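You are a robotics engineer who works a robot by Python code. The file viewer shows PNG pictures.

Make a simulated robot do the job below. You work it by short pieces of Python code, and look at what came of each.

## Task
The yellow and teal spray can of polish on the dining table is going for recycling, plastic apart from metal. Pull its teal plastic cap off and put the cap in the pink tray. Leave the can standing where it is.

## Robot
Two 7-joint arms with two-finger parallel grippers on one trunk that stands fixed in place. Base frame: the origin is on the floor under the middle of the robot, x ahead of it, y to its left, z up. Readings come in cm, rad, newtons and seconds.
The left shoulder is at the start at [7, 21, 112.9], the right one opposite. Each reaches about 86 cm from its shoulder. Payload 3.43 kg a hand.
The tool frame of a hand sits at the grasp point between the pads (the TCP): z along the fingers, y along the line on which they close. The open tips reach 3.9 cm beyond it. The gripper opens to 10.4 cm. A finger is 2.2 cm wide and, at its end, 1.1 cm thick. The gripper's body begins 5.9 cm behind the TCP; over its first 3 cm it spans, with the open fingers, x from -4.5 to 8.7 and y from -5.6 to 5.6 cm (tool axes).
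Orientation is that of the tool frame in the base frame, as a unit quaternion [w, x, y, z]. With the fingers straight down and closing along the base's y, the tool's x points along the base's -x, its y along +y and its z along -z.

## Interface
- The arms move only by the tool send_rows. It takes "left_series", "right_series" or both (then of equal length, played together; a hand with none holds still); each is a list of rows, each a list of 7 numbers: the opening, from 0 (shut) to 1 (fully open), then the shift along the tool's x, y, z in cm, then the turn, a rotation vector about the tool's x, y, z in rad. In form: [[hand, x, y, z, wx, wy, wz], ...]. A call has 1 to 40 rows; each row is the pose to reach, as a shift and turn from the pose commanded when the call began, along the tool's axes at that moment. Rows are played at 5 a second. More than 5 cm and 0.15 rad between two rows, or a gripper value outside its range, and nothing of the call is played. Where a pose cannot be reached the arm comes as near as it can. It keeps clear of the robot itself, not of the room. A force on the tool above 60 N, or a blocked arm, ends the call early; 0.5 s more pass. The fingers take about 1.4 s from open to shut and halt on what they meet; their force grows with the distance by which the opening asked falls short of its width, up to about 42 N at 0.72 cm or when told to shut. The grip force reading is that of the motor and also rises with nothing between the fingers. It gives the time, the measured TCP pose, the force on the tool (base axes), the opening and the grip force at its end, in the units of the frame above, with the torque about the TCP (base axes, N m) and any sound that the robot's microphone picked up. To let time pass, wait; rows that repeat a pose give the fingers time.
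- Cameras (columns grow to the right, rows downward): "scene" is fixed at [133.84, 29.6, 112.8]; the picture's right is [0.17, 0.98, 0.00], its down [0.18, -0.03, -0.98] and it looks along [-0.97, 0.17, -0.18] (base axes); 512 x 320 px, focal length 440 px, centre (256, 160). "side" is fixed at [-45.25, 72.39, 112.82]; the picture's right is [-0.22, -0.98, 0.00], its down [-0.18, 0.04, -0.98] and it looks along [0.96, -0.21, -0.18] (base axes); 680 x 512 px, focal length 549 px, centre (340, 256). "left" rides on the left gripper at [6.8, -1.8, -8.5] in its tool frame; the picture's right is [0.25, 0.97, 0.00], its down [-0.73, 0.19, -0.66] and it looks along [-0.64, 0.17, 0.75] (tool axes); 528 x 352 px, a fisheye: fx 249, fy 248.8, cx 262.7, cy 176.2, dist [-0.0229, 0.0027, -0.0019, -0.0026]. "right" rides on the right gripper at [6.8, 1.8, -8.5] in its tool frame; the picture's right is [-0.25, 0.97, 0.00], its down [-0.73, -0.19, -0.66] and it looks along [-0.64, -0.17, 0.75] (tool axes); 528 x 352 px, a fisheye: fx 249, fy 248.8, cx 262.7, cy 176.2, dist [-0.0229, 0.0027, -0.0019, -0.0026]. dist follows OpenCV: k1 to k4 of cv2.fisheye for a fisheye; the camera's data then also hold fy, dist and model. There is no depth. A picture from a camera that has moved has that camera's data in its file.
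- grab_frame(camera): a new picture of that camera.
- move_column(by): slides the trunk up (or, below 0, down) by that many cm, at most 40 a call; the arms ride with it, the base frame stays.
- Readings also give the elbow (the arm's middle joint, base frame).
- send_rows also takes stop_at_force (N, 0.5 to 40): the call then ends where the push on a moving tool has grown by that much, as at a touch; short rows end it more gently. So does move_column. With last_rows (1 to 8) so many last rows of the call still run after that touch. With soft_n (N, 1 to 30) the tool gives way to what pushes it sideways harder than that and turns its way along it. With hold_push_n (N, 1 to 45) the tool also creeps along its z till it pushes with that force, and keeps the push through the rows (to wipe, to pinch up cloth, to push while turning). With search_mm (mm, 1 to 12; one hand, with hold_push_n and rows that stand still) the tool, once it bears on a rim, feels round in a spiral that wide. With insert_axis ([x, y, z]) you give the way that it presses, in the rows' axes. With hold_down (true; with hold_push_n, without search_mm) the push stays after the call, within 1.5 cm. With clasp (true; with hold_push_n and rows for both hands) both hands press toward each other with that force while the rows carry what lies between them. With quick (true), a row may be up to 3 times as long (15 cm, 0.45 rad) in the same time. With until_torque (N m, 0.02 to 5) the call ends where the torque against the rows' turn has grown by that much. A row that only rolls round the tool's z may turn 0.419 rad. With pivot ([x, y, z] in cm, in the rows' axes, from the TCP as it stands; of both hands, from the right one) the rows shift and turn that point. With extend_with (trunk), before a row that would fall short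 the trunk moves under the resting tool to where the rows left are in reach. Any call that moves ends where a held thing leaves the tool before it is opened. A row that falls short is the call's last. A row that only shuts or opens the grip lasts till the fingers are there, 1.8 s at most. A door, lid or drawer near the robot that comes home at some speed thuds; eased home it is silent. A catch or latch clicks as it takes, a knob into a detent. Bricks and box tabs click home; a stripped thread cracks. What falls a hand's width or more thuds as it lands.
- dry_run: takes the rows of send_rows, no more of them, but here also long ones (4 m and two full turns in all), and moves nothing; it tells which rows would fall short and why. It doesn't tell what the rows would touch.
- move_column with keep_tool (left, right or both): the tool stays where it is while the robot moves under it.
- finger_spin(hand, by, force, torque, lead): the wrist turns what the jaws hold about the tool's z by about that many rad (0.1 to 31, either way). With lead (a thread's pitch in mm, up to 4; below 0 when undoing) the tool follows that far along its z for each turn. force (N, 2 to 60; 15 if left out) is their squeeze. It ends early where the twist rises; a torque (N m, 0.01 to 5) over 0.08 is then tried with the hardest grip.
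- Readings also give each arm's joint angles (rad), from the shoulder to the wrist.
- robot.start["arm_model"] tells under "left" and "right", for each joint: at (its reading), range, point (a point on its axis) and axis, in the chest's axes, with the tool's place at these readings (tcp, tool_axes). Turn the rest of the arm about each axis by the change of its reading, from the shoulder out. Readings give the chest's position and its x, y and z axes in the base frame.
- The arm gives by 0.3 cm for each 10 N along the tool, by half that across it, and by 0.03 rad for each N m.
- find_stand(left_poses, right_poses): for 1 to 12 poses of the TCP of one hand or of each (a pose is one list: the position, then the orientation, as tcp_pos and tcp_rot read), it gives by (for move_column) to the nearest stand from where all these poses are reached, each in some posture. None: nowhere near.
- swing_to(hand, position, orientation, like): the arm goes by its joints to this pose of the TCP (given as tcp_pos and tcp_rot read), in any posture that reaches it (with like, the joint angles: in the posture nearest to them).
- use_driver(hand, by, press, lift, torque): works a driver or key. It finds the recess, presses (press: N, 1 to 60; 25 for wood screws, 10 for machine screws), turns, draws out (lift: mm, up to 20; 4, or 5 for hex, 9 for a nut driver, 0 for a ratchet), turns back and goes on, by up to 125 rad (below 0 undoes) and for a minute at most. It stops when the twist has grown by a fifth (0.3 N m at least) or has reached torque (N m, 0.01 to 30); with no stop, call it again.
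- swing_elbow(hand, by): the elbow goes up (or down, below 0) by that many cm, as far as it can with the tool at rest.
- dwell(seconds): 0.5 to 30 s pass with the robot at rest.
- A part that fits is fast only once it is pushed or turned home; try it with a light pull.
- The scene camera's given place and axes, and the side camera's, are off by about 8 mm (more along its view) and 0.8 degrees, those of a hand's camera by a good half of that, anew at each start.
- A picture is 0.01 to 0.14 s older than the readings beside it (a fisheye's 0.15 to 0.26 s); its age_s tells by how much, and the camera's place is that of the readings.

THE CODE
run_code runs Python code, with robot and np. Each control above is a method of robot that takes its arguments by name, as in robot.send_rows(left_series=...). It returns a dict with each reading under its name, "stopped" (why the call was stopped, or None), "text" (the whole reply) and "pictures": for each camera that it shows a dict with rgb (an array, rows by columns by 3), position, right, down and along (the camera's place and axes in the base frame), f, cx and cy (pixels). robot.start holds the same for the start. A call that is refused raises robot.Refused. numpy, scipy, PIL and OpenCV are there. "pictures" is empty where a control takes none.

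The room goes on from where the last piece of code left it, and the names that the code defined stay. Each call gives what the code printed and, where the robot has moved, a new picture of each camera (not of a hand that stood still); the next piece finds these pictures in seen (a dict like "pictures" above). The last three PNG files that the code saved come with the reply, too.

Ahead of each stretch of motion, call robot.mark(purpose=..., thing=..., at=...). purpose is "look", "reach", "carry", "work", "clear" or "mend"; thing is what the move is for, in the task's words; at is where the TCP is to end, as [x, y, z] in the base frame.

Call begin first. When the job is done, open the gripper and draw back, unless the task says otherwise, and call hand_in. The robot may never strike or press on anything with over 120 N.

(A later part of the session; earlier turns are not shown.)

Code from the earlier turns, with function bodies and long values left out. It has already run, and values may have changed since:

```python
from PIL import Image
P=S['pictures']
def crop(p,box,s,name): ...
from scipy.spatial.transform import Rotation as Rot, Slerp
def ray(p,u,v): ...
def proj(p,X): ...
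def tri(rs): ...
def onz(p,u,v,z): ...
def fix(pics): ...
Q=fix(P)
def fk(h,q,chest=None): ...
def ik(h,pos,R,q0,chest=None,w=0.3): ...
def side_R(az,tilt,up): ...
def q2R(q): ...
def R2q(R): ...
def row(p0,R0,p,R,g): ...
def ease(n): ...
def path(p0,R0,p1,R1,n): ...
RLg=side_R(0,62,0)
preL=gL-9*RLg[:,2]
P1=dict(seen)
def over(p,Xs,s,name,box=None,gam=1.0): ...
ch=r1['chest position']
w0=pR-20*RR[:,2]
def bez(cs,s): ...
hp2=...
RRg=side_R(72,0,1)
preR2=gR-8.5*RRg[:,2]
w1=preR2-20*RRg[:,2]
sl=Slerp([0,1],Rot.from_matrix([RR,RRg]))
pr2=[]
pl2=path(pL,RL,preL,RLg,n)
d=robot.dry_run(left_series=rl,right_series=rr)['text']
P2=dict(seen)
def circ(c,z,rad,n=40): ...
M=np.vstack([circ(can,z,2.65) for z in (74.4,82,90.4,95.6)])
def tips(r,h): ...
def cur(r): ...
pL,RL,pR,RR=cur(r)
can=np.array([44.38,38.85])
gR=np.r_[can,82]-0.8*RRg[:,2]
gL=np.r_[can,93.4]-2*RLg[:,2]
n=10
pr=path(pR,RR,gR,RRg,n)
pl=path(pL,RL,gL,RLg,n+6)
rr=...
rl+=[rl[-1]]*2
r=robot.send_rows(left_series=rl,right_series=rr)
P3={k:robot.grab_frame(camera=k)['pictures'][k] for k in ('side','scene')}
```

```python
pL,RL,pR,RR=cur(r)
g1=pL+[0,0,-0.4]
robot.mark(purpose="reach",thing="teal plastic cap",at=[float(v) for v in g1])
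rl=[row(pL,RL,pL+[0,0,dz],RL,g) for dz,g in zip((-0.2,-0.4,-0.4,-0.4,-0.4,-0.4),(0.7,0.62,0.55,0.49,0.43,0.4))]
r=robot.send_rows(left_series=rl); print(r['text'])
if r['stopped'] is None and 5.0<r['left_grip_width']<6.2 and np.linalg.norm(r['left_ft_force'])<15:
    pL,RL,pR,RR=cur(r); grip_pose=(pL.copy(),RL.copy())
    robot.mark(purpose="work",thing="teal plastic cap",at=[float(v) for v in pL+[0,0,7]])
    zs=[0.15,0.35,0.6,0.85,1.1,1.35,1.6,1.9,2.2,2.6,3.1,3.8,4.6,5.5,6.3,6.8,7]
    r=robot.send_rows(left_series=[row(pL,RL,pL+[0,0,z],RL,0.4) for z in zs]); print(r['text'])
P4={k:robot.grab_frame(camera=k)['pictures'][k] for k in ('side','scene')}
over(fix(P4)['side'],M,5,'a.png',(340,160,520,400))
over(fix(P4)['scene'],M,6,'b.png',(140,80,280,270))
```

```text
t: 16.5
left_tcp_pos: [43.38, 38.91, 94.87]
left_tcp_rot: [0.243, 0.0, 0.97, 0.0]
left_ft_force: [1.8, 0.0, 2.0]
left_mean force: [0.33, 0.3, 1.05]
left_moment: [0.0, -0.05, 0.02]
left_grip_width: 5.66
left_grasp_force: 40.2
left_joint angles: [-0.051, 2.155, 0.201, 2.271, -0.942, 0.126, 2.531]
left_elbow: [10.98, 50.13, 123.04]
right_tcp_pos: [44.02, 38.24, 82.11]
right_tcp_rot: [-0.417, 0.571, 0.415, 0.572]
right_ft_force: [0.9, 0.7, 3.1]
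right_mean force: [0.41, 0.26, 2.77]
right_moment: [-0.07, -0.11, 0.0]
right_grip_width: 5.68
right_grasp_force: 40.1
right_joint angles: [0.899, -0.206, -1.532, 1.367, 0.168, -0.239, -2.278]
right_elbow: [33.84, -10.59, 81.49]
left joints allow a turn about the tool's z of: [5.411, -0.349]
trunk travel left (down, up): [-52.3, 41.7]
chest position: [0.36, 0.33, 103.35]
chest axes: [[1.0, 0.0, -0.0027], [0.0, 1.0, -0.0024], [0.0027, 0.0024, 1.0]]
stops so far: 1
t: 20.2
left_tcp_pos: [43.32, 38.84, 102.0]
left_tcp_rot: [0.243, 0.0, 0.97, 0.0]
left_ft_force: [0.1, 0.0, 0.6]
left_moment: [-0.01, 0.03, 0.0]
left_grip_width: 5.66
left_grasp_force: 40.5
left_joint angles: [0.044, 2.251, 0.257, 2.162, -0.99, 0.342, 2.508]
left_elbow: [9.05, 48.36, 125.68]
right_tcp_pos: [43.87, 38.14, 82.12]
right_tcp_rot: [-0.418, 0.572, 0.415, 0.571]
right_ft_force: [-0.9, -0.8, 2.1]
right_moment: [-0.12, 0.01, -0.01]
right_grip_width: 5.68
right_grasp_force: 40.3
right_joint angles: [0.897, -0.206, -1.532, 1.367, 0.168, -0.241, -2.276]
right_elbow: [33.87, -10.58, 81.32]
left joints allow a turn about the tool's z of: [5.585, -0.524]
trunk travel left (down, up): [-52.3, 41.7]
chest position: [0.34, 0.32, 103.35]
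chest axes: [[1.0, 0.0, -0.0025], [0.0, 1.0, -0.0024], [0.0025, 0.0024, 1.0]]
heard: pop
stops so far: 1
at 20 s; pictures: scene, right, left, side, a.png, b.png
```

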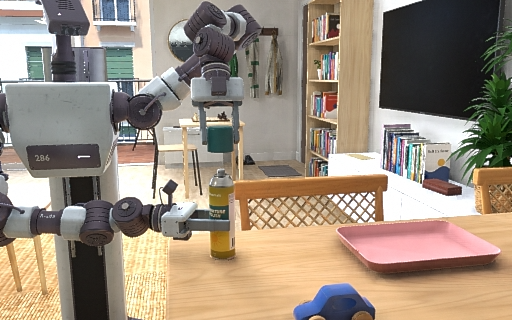

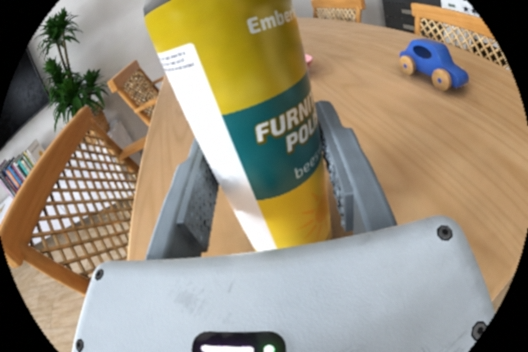

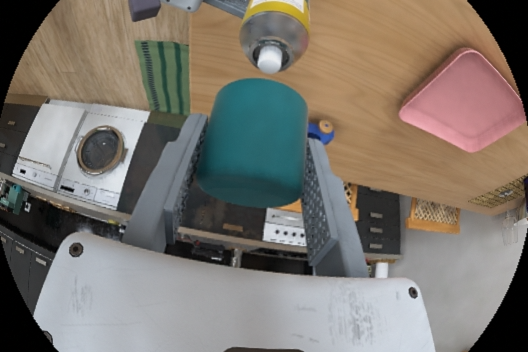

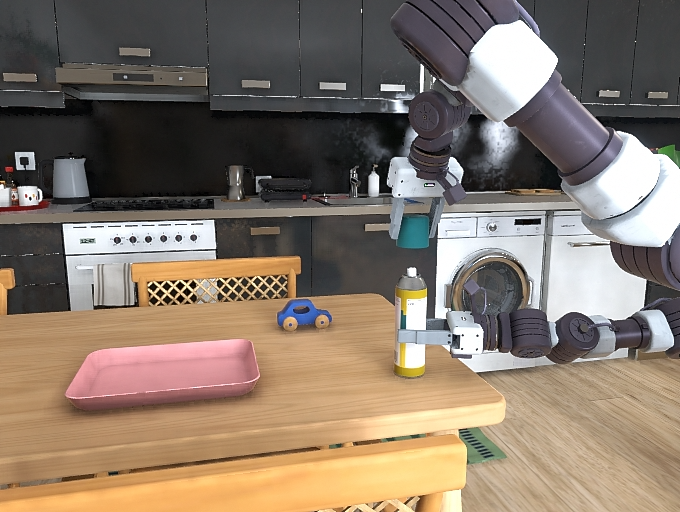

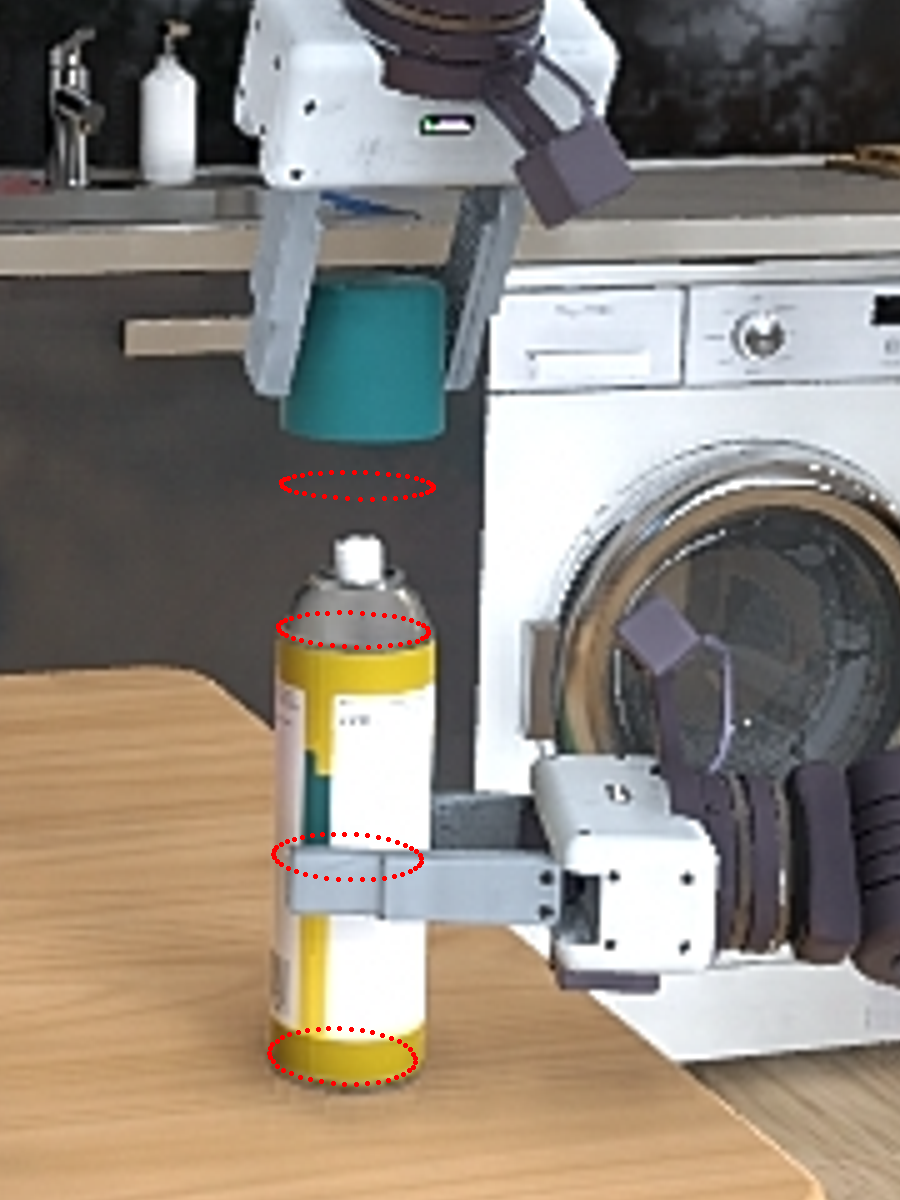

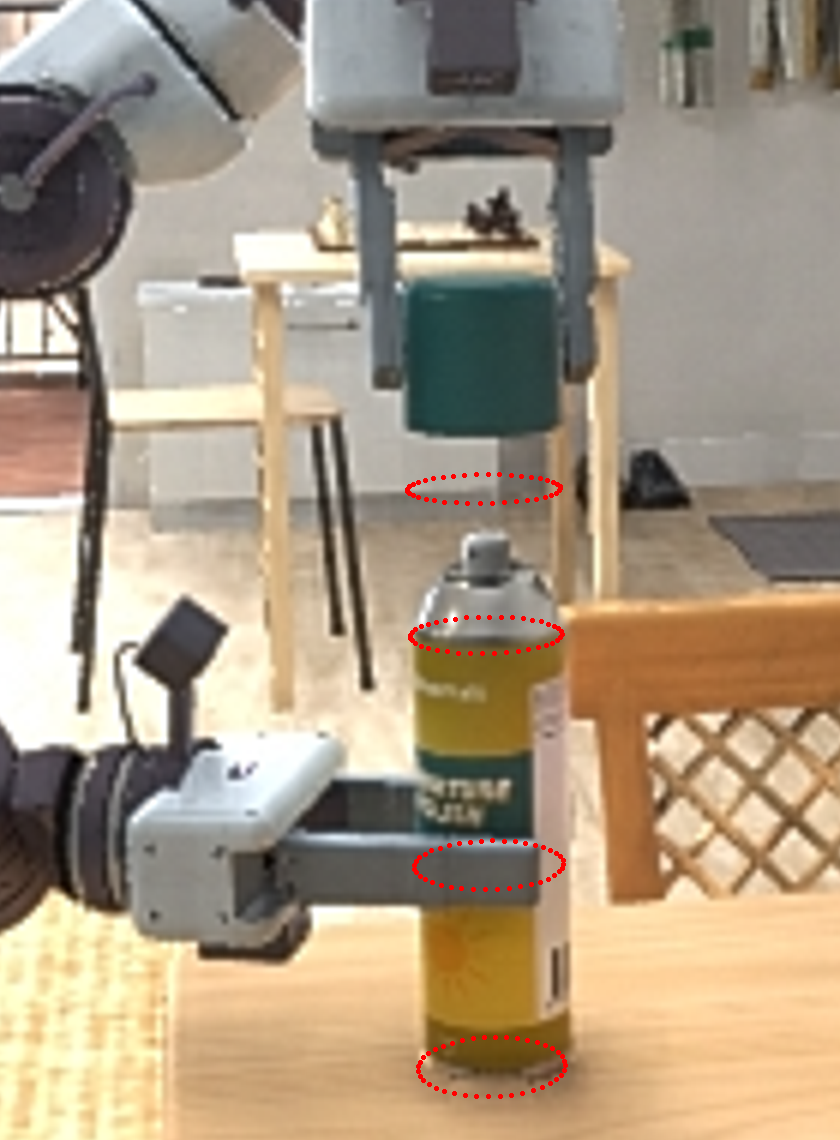

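```python
pL,RL,pR,RR=cur(r)
R2=side_R(25,62,0)
tp=np.array([50,78.0]); g2=np.r_[tp-2*R2[:2,2],81.2]
n=24
sl=Slerp([0,1],Rot.from_matrix([RL,R2]))
pl=[(bez([pL,pL+[1.5,16,1],g2+[0,-2,15],g2],s),sl(min(1,s*1.15)).as_matrix()) for s in ease(n)]
rl=[row(pL,RL,p,R,0.4) for p,R in pl]
rr=[[g,0,0,0,0,0,0] for g in (0.53,0.6,0.72,0.85)]+[[1,0,0,-9.5*float(s),0,0,0] for s in ease(12)]
rr+=[rr[-1]]*(n-len(rr))
q=np.array(r['left_joint angles'])
for i,(p,R) in enumerate(pl):
    q,e=ik('left',p,R,q,ch)
    if i%4==3: print(p,fk('left',q,ch)[2][3],round(e,2))
d=robot.dry_run(left_series=rl+[row(pL,RL,g2-[0,0,2.8],R2,0.4)],right_series=rr+[rr[-1]])['text'];print(d)
print('chair back',tri([ray(Q['scene'],233,181),ray(Q['side'],461,437)]))
if d.startswith('every'):
    robot.mark(purpose="carry",thing="teal plastic cap",at=[float(v) for v in g2])
    r=robot.send_rows(left_series=rl,right_series=rr); print(r['text'])
P5={k:robot.grab_frame(camera=k)['pictures'][k] for k in ('side','scene')}
over(fix(P5)['side'],M,3,'a.png',(50,240,560,430))
over(fix(P5)['scene'],M,5,'b.png',(310,150,512,290))
```

```text
[ 43.697  42.464 102.094] [  8.482  48.785 125.205] 0.0
[ 44.932  51.835 101.198] [  8.854  50.188 123.314] 0.0
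[46.797 63.472 97.6  ] [ 12.47   51.338 120.832] 0.0
[48.401 72.674 91.22 ] [ 18.162  52.078 116.355] 0.0
[49.081 76.859 84.399] [ 21.703  52.456 111.012] 0.0
[49.149 77.603 81.2  ] [ 22.472  52.608 108.659] 0.0
every row is in reach
chair back (array([ 6.826, 46.448, 82.238]), [0.1, 0.1])
t: 25.9
left_tcp_pos: [49.34, 77.66, 81.13]
left_tcp_rot: [0.236, -0.211, 0.947, 0.055]
left_ft_force: [0.3, 0.1, 1.3]
left_moment: [-0.03, 0.01, 0.03]
left_grip_width: 5.66
left_grasp_force: 40.1
left_joint angles: [-1.018, 2.016, 0.22, 0.764, -0.483, 0.593, 2.061]
left_elbow: [21.95, 52.88, 108.41]
right_tcp_pos: [41.17, 29.11, 82.04]
right_tcp_rot: [-0.418, 0.573, 0.414, 0.57]
right_ft_force: [0.1, 0.3, -0.2]
right_moment: [0.0, -0.01, -0.01]
right_grip_width: 10.41
right_grasp_force: 0.0
right_joint angles: [0.859, 0.059, -1.557, 1.759, 0.206, -0.36, -2.33]
right_elbow: [34.0, -19.69, 79.8]
left joints allow a turn about the tool's z of: [6.109, -1.047]
right joints allow a turn about the tool's z of: [3.142, -1.222]
trunk travel left (down, up): [-52.3, 41.7]
chest position: [0.43, 0.4, 103.35]
chest axes: [[1.0, 0.0, -0.0034], [0.0, 1.0, -0.0031], [0.0034, 0.0031, 1.0]]
stops so far: 1
at 26 s; pictures: scene, right, left, side, a.png, b.png
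```

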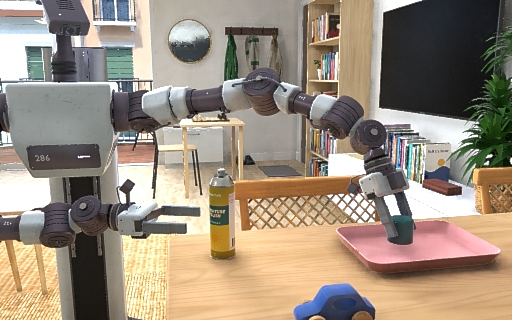

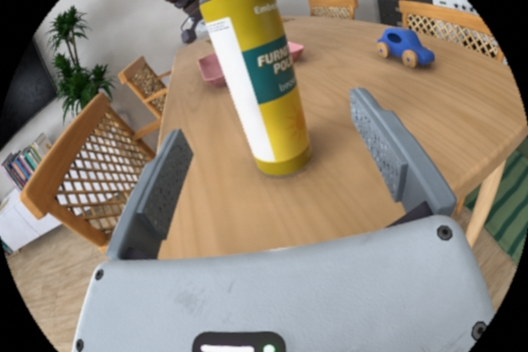

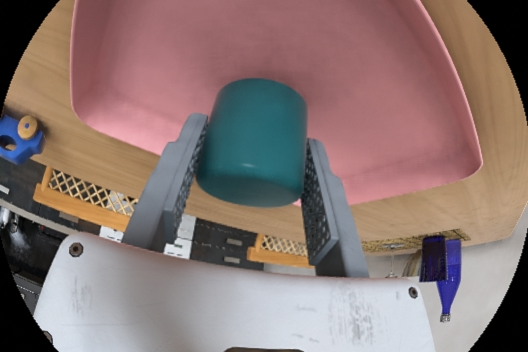

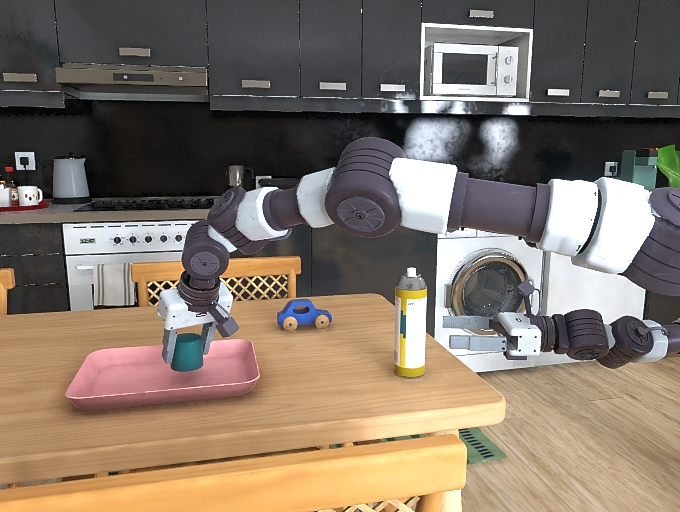

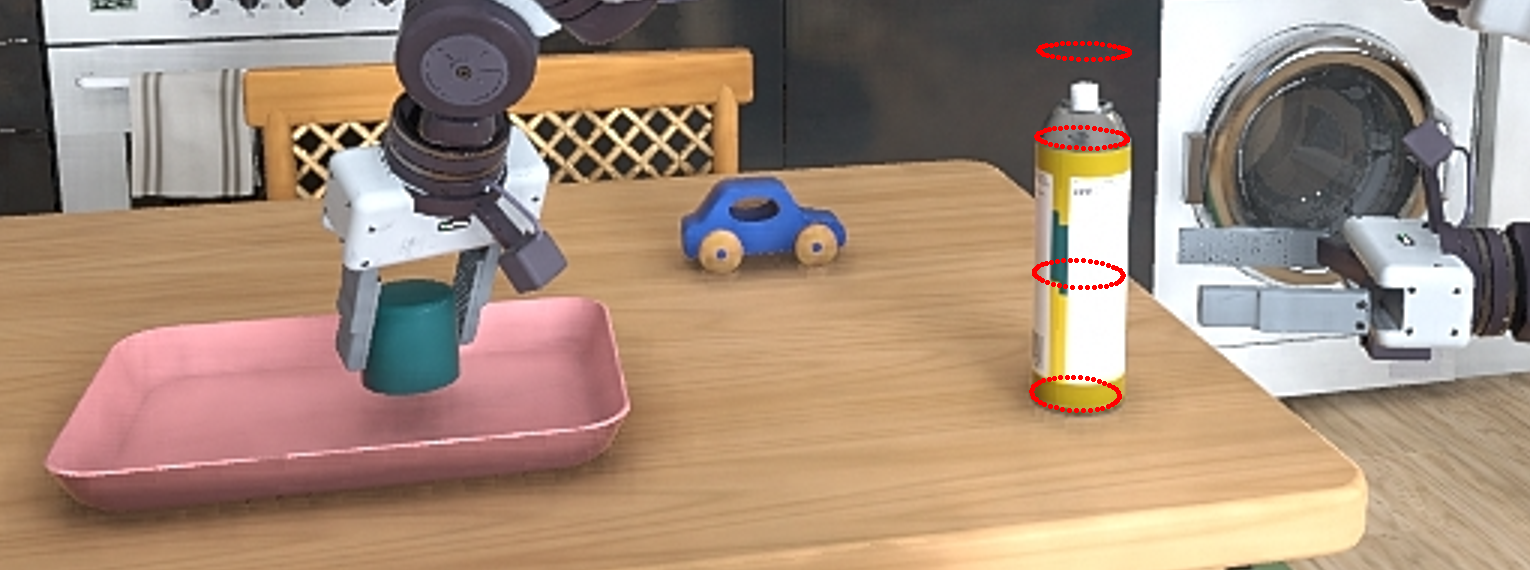

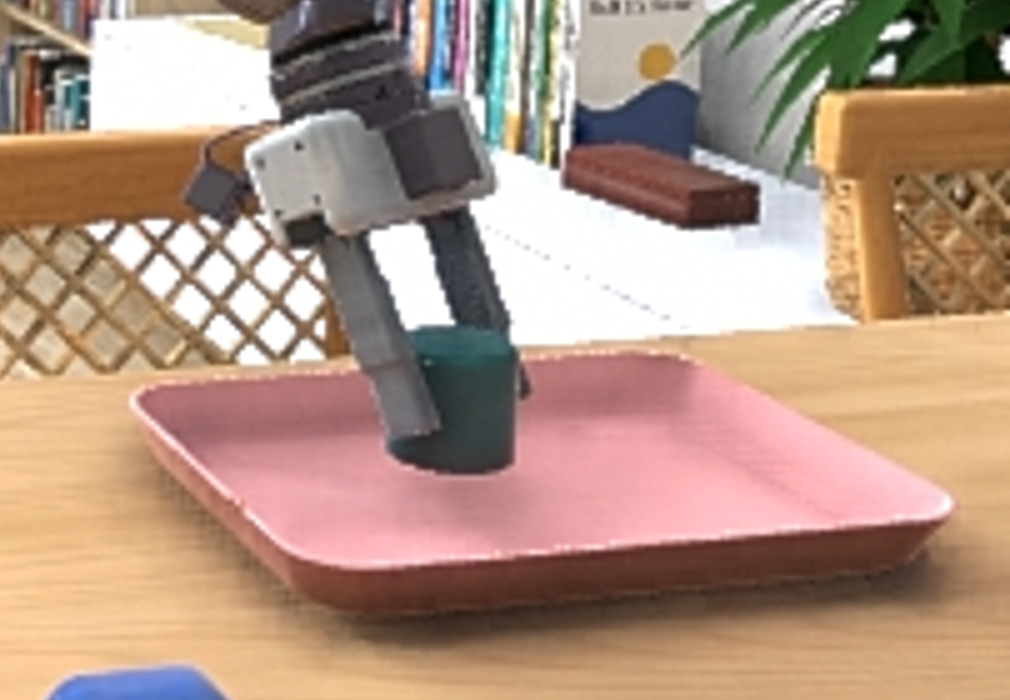

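```python
pL,RL,pR,RR=cur(r)
robot.mark(purpose="carry",thing="teal plastic cap",at=[float(v) for v in pL-[0,0,1.9]])
zs=[0.4,0.8,1.15,1.4,1.6,1.8,2.0,2.2,2.4,2.6,2.8]
r=robot.send_rows(left_series=[row(pL,RL,pL-[0,0,z],RL,0.4) for z in zs],stop_at_force=3); print(r['text'])
if r['stopped'] and r['left_tcp_pos'][2]<80.1:
    pL,RL,pR,RR=cur(r)
    end=pL+np.array([-4,-3,15])
    robot.mark(purpose="clear",thing="teal plastic cap",at=[float(v) for v in end])
    rl=[[g,0,0,0,0,0,0] for g in (0.53,0.6,0.72,0.85)]+[row(pL,RL,bez([pL,pL+[-1,-0.5,8],end],s),RL,1) for s in ease(11)]
    d=robot.dry_run(left_series=rl)['text'];print(d)
    if d.startswith('every'):
        r=robot.send_rows(left_series=rl); print(r['text'])
P6={k:robot.grab_frame(camera=k)['pictures'][k] for k in ('side','scene')}
im=np.vstack([P['side']['rgb'][240:430,50:560],P6['side']['rgb'][240:430,50:560]])
Image.fromarray(im).resize((1530,1140),Image.BICUBIC).save('a.png')
```

```text
t: 28.5
left_tcp_pos: [49.32, 77.7, 78.86]
left_tcp_rot: [0.236, -0.211, 0.947, 0.055]
left_ft_force: [0.1, 0.4, 1.6]
left_moment: [-0.01, -0.01, 0.03]
left_grip_width: 5.66
left_grasp_force: 40.5
left_joint angles: [-1.1, 2.005, 0.26, 0.759, -0.433, 0.576, 2.087]
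left_elbow: [22.15, 52.92, 107.29]
right_tcp_pos: [41.15, 29.12, 82.04]
right_tcp_rot: [-0.419, 0.572, 0.415, 0.57]
right_ft_force: [-0.1, 0.0, -1.4]
right_moment: [0.01, 0.01, -0.01]
right_grip_width: 10.41
right_grasp_force: 0.0
right_joint angles: [0.859, 0.058, -1.557, 1.758, 0.206, -0.36, -2.33]
right_elbow: [34.0, -19.69, 79.8]
left joints allow a turn about the tool's z of: [5.934, -1.047]
trunk travel left (down, up): [-52.3, 41.7]
chest position: [0.41, 0.39, 103.34]
chest axes: [[1.0, 0.0, -0.0032], [0.0, 1.0, -0.003], [0.0032, 0.003, 1.0]]
stops so far: 1
stopped in row 10 (left hand): the force on the tool changed by as much as was asked; the commanded pose now lies on the row's line, as far along as the tool got
every row is in reach
t: 33.1
left_tcp_pos: [45.16, 74.7, 93.91]
left_tcp_rot: [0.234, -0.21, 0.948, 0.056]
left_ft_force: [0.6, 0.2, 0.6]
left_moment: [-0.01, 0.0, -0.02]
left_grip_width: 10.4
left_grasp_force: 0.0
left_joint angles: [-0.368, 2.046, -0.005, 1.014, -0.899, 0.504, 1.871]
left_elbow: [15.63, 52.49, 116.89]
right_tcp_pos: [41.17, 29.11, 82.04]
right_tcp_rot: [-0.418, 0.573, 0.413, 0.571]
right_ft_force: [0.6, 0.1, 0.6]
right_moment: [-0.01, 0.02, 0.0]
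right_grip_width: 10.41
right_grasp_force: 0.2
right_joint angles: [0.859, 0.058, -1.555, 1.758, 0.204, -0.358, -2.33]
right_elbow: [34.0, -19.69, 79.8]
left joints allow a turn about the tool's z of: [6.283, -1.396]
trunk travel left (down, up): [-52.3, 41.7]
chest position: [0.39, 0.38, 103.34]
chest axes: [[1.0, 0.0, -0.003], [0.0, 1.0, -0.0029], [0.003, 0.0029, 1.0]]
stops so far: 1
at 33 s; pictures: scene, left, side, a.png
```

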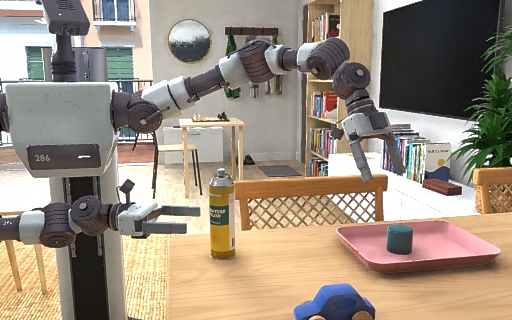

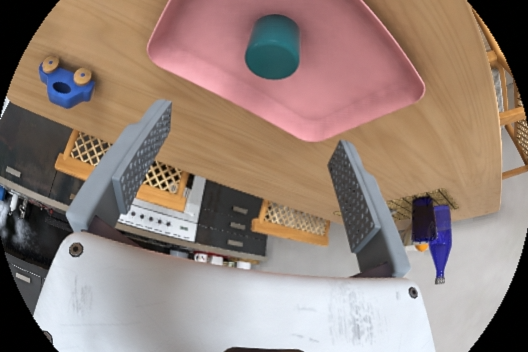

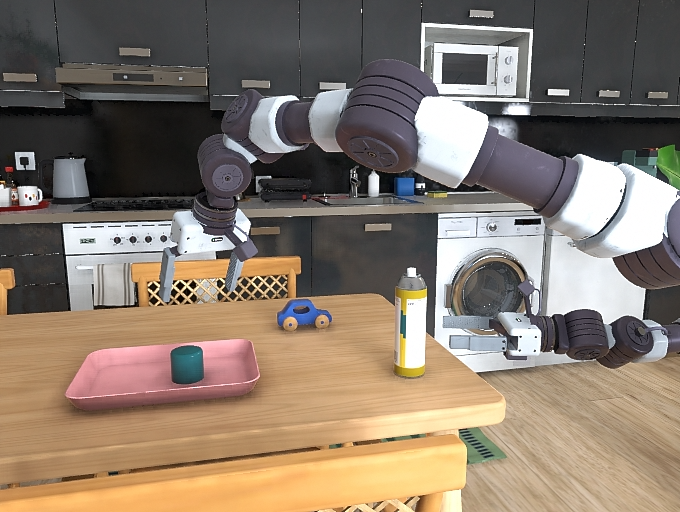

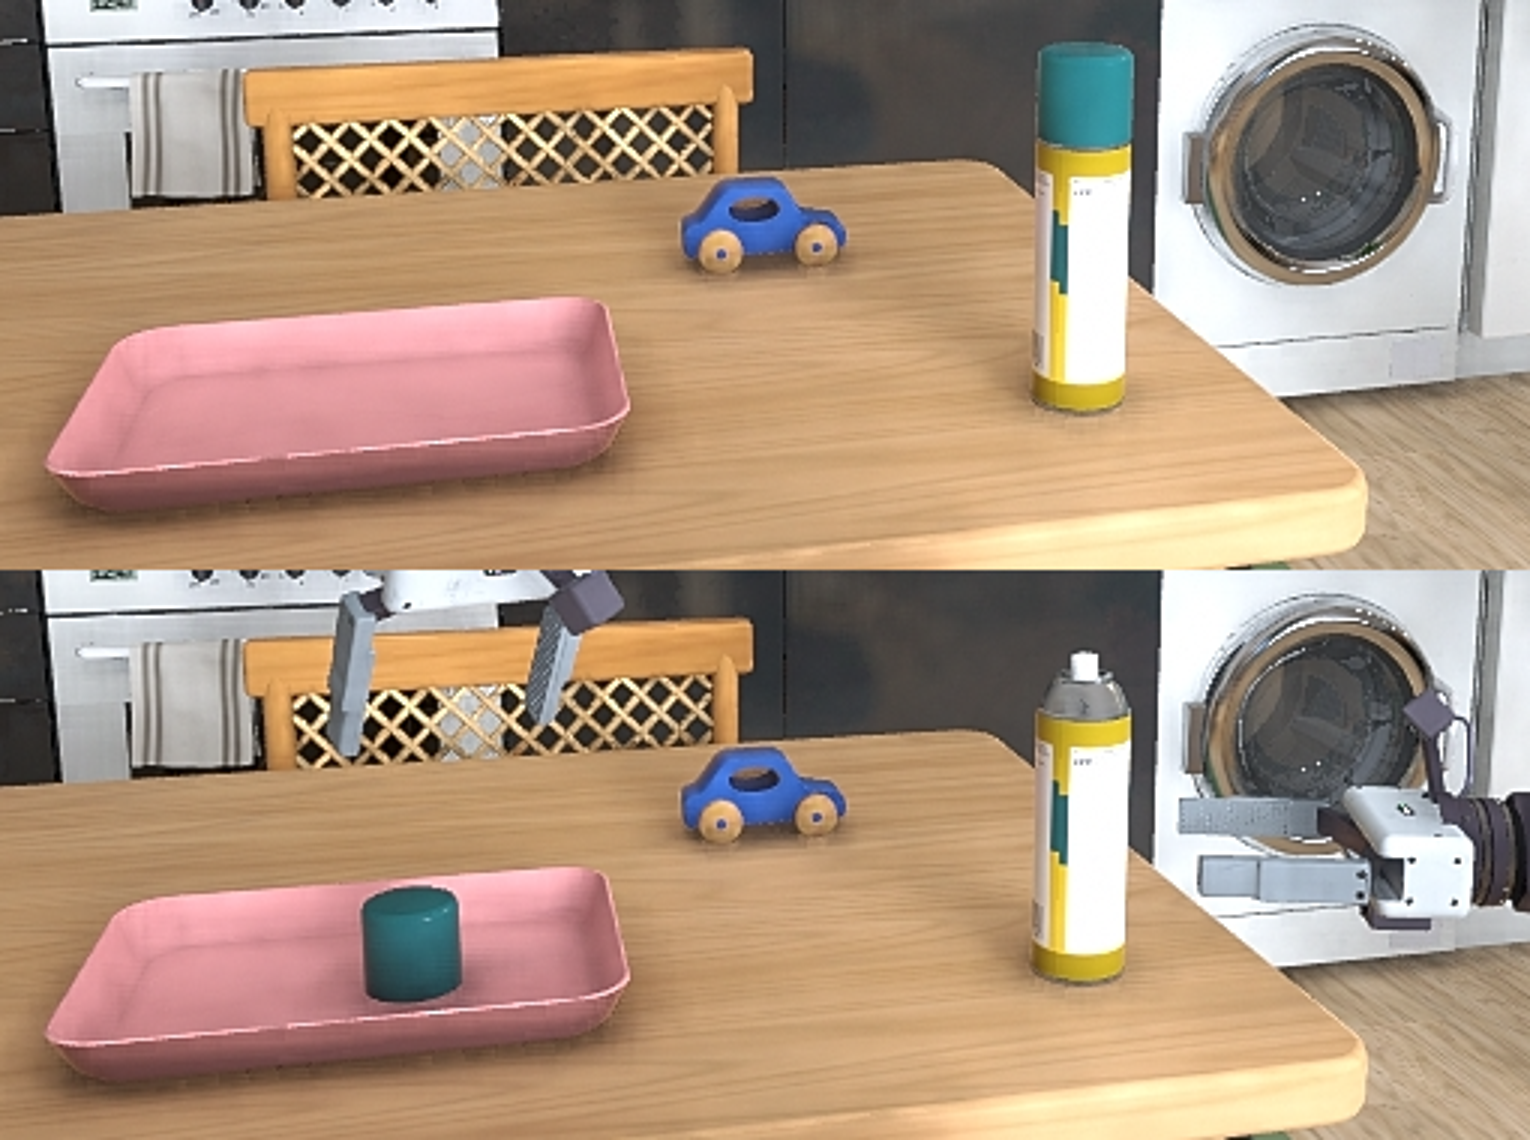

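```python
print(onz(P['left'],257/4,329/4,2),onz(P1['left'],240/4,178/4,2))
im=np.hstack([x['side']['rgb'][130:200,630:680] for x in (P,P1,P2,P4,P6)])
Image.fromarray(im).resize((1250,350),Image.BICUBIC).save('a.png')
```

```text
[ 85.652 -74.223   2.   ] [ 86.646 -74.596   2.   ]
at 33 s; pictures: a.png
```

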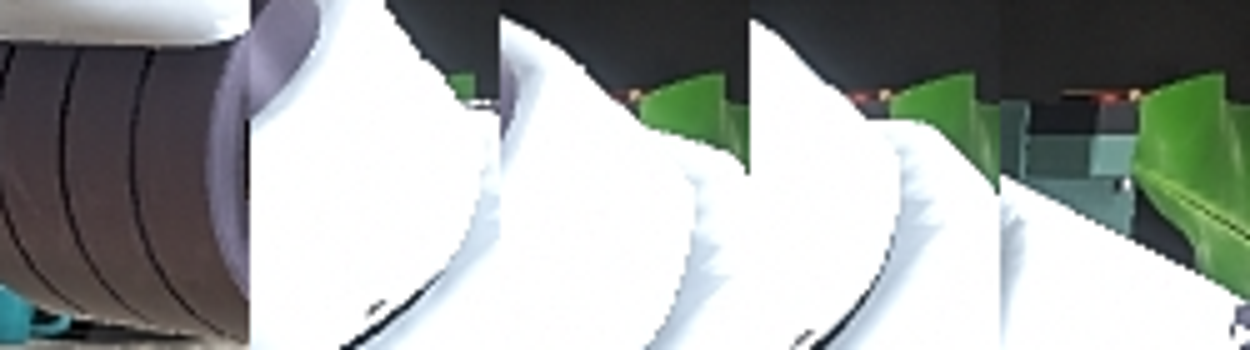

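Request:
hand_in()

```text
Handed in.
```

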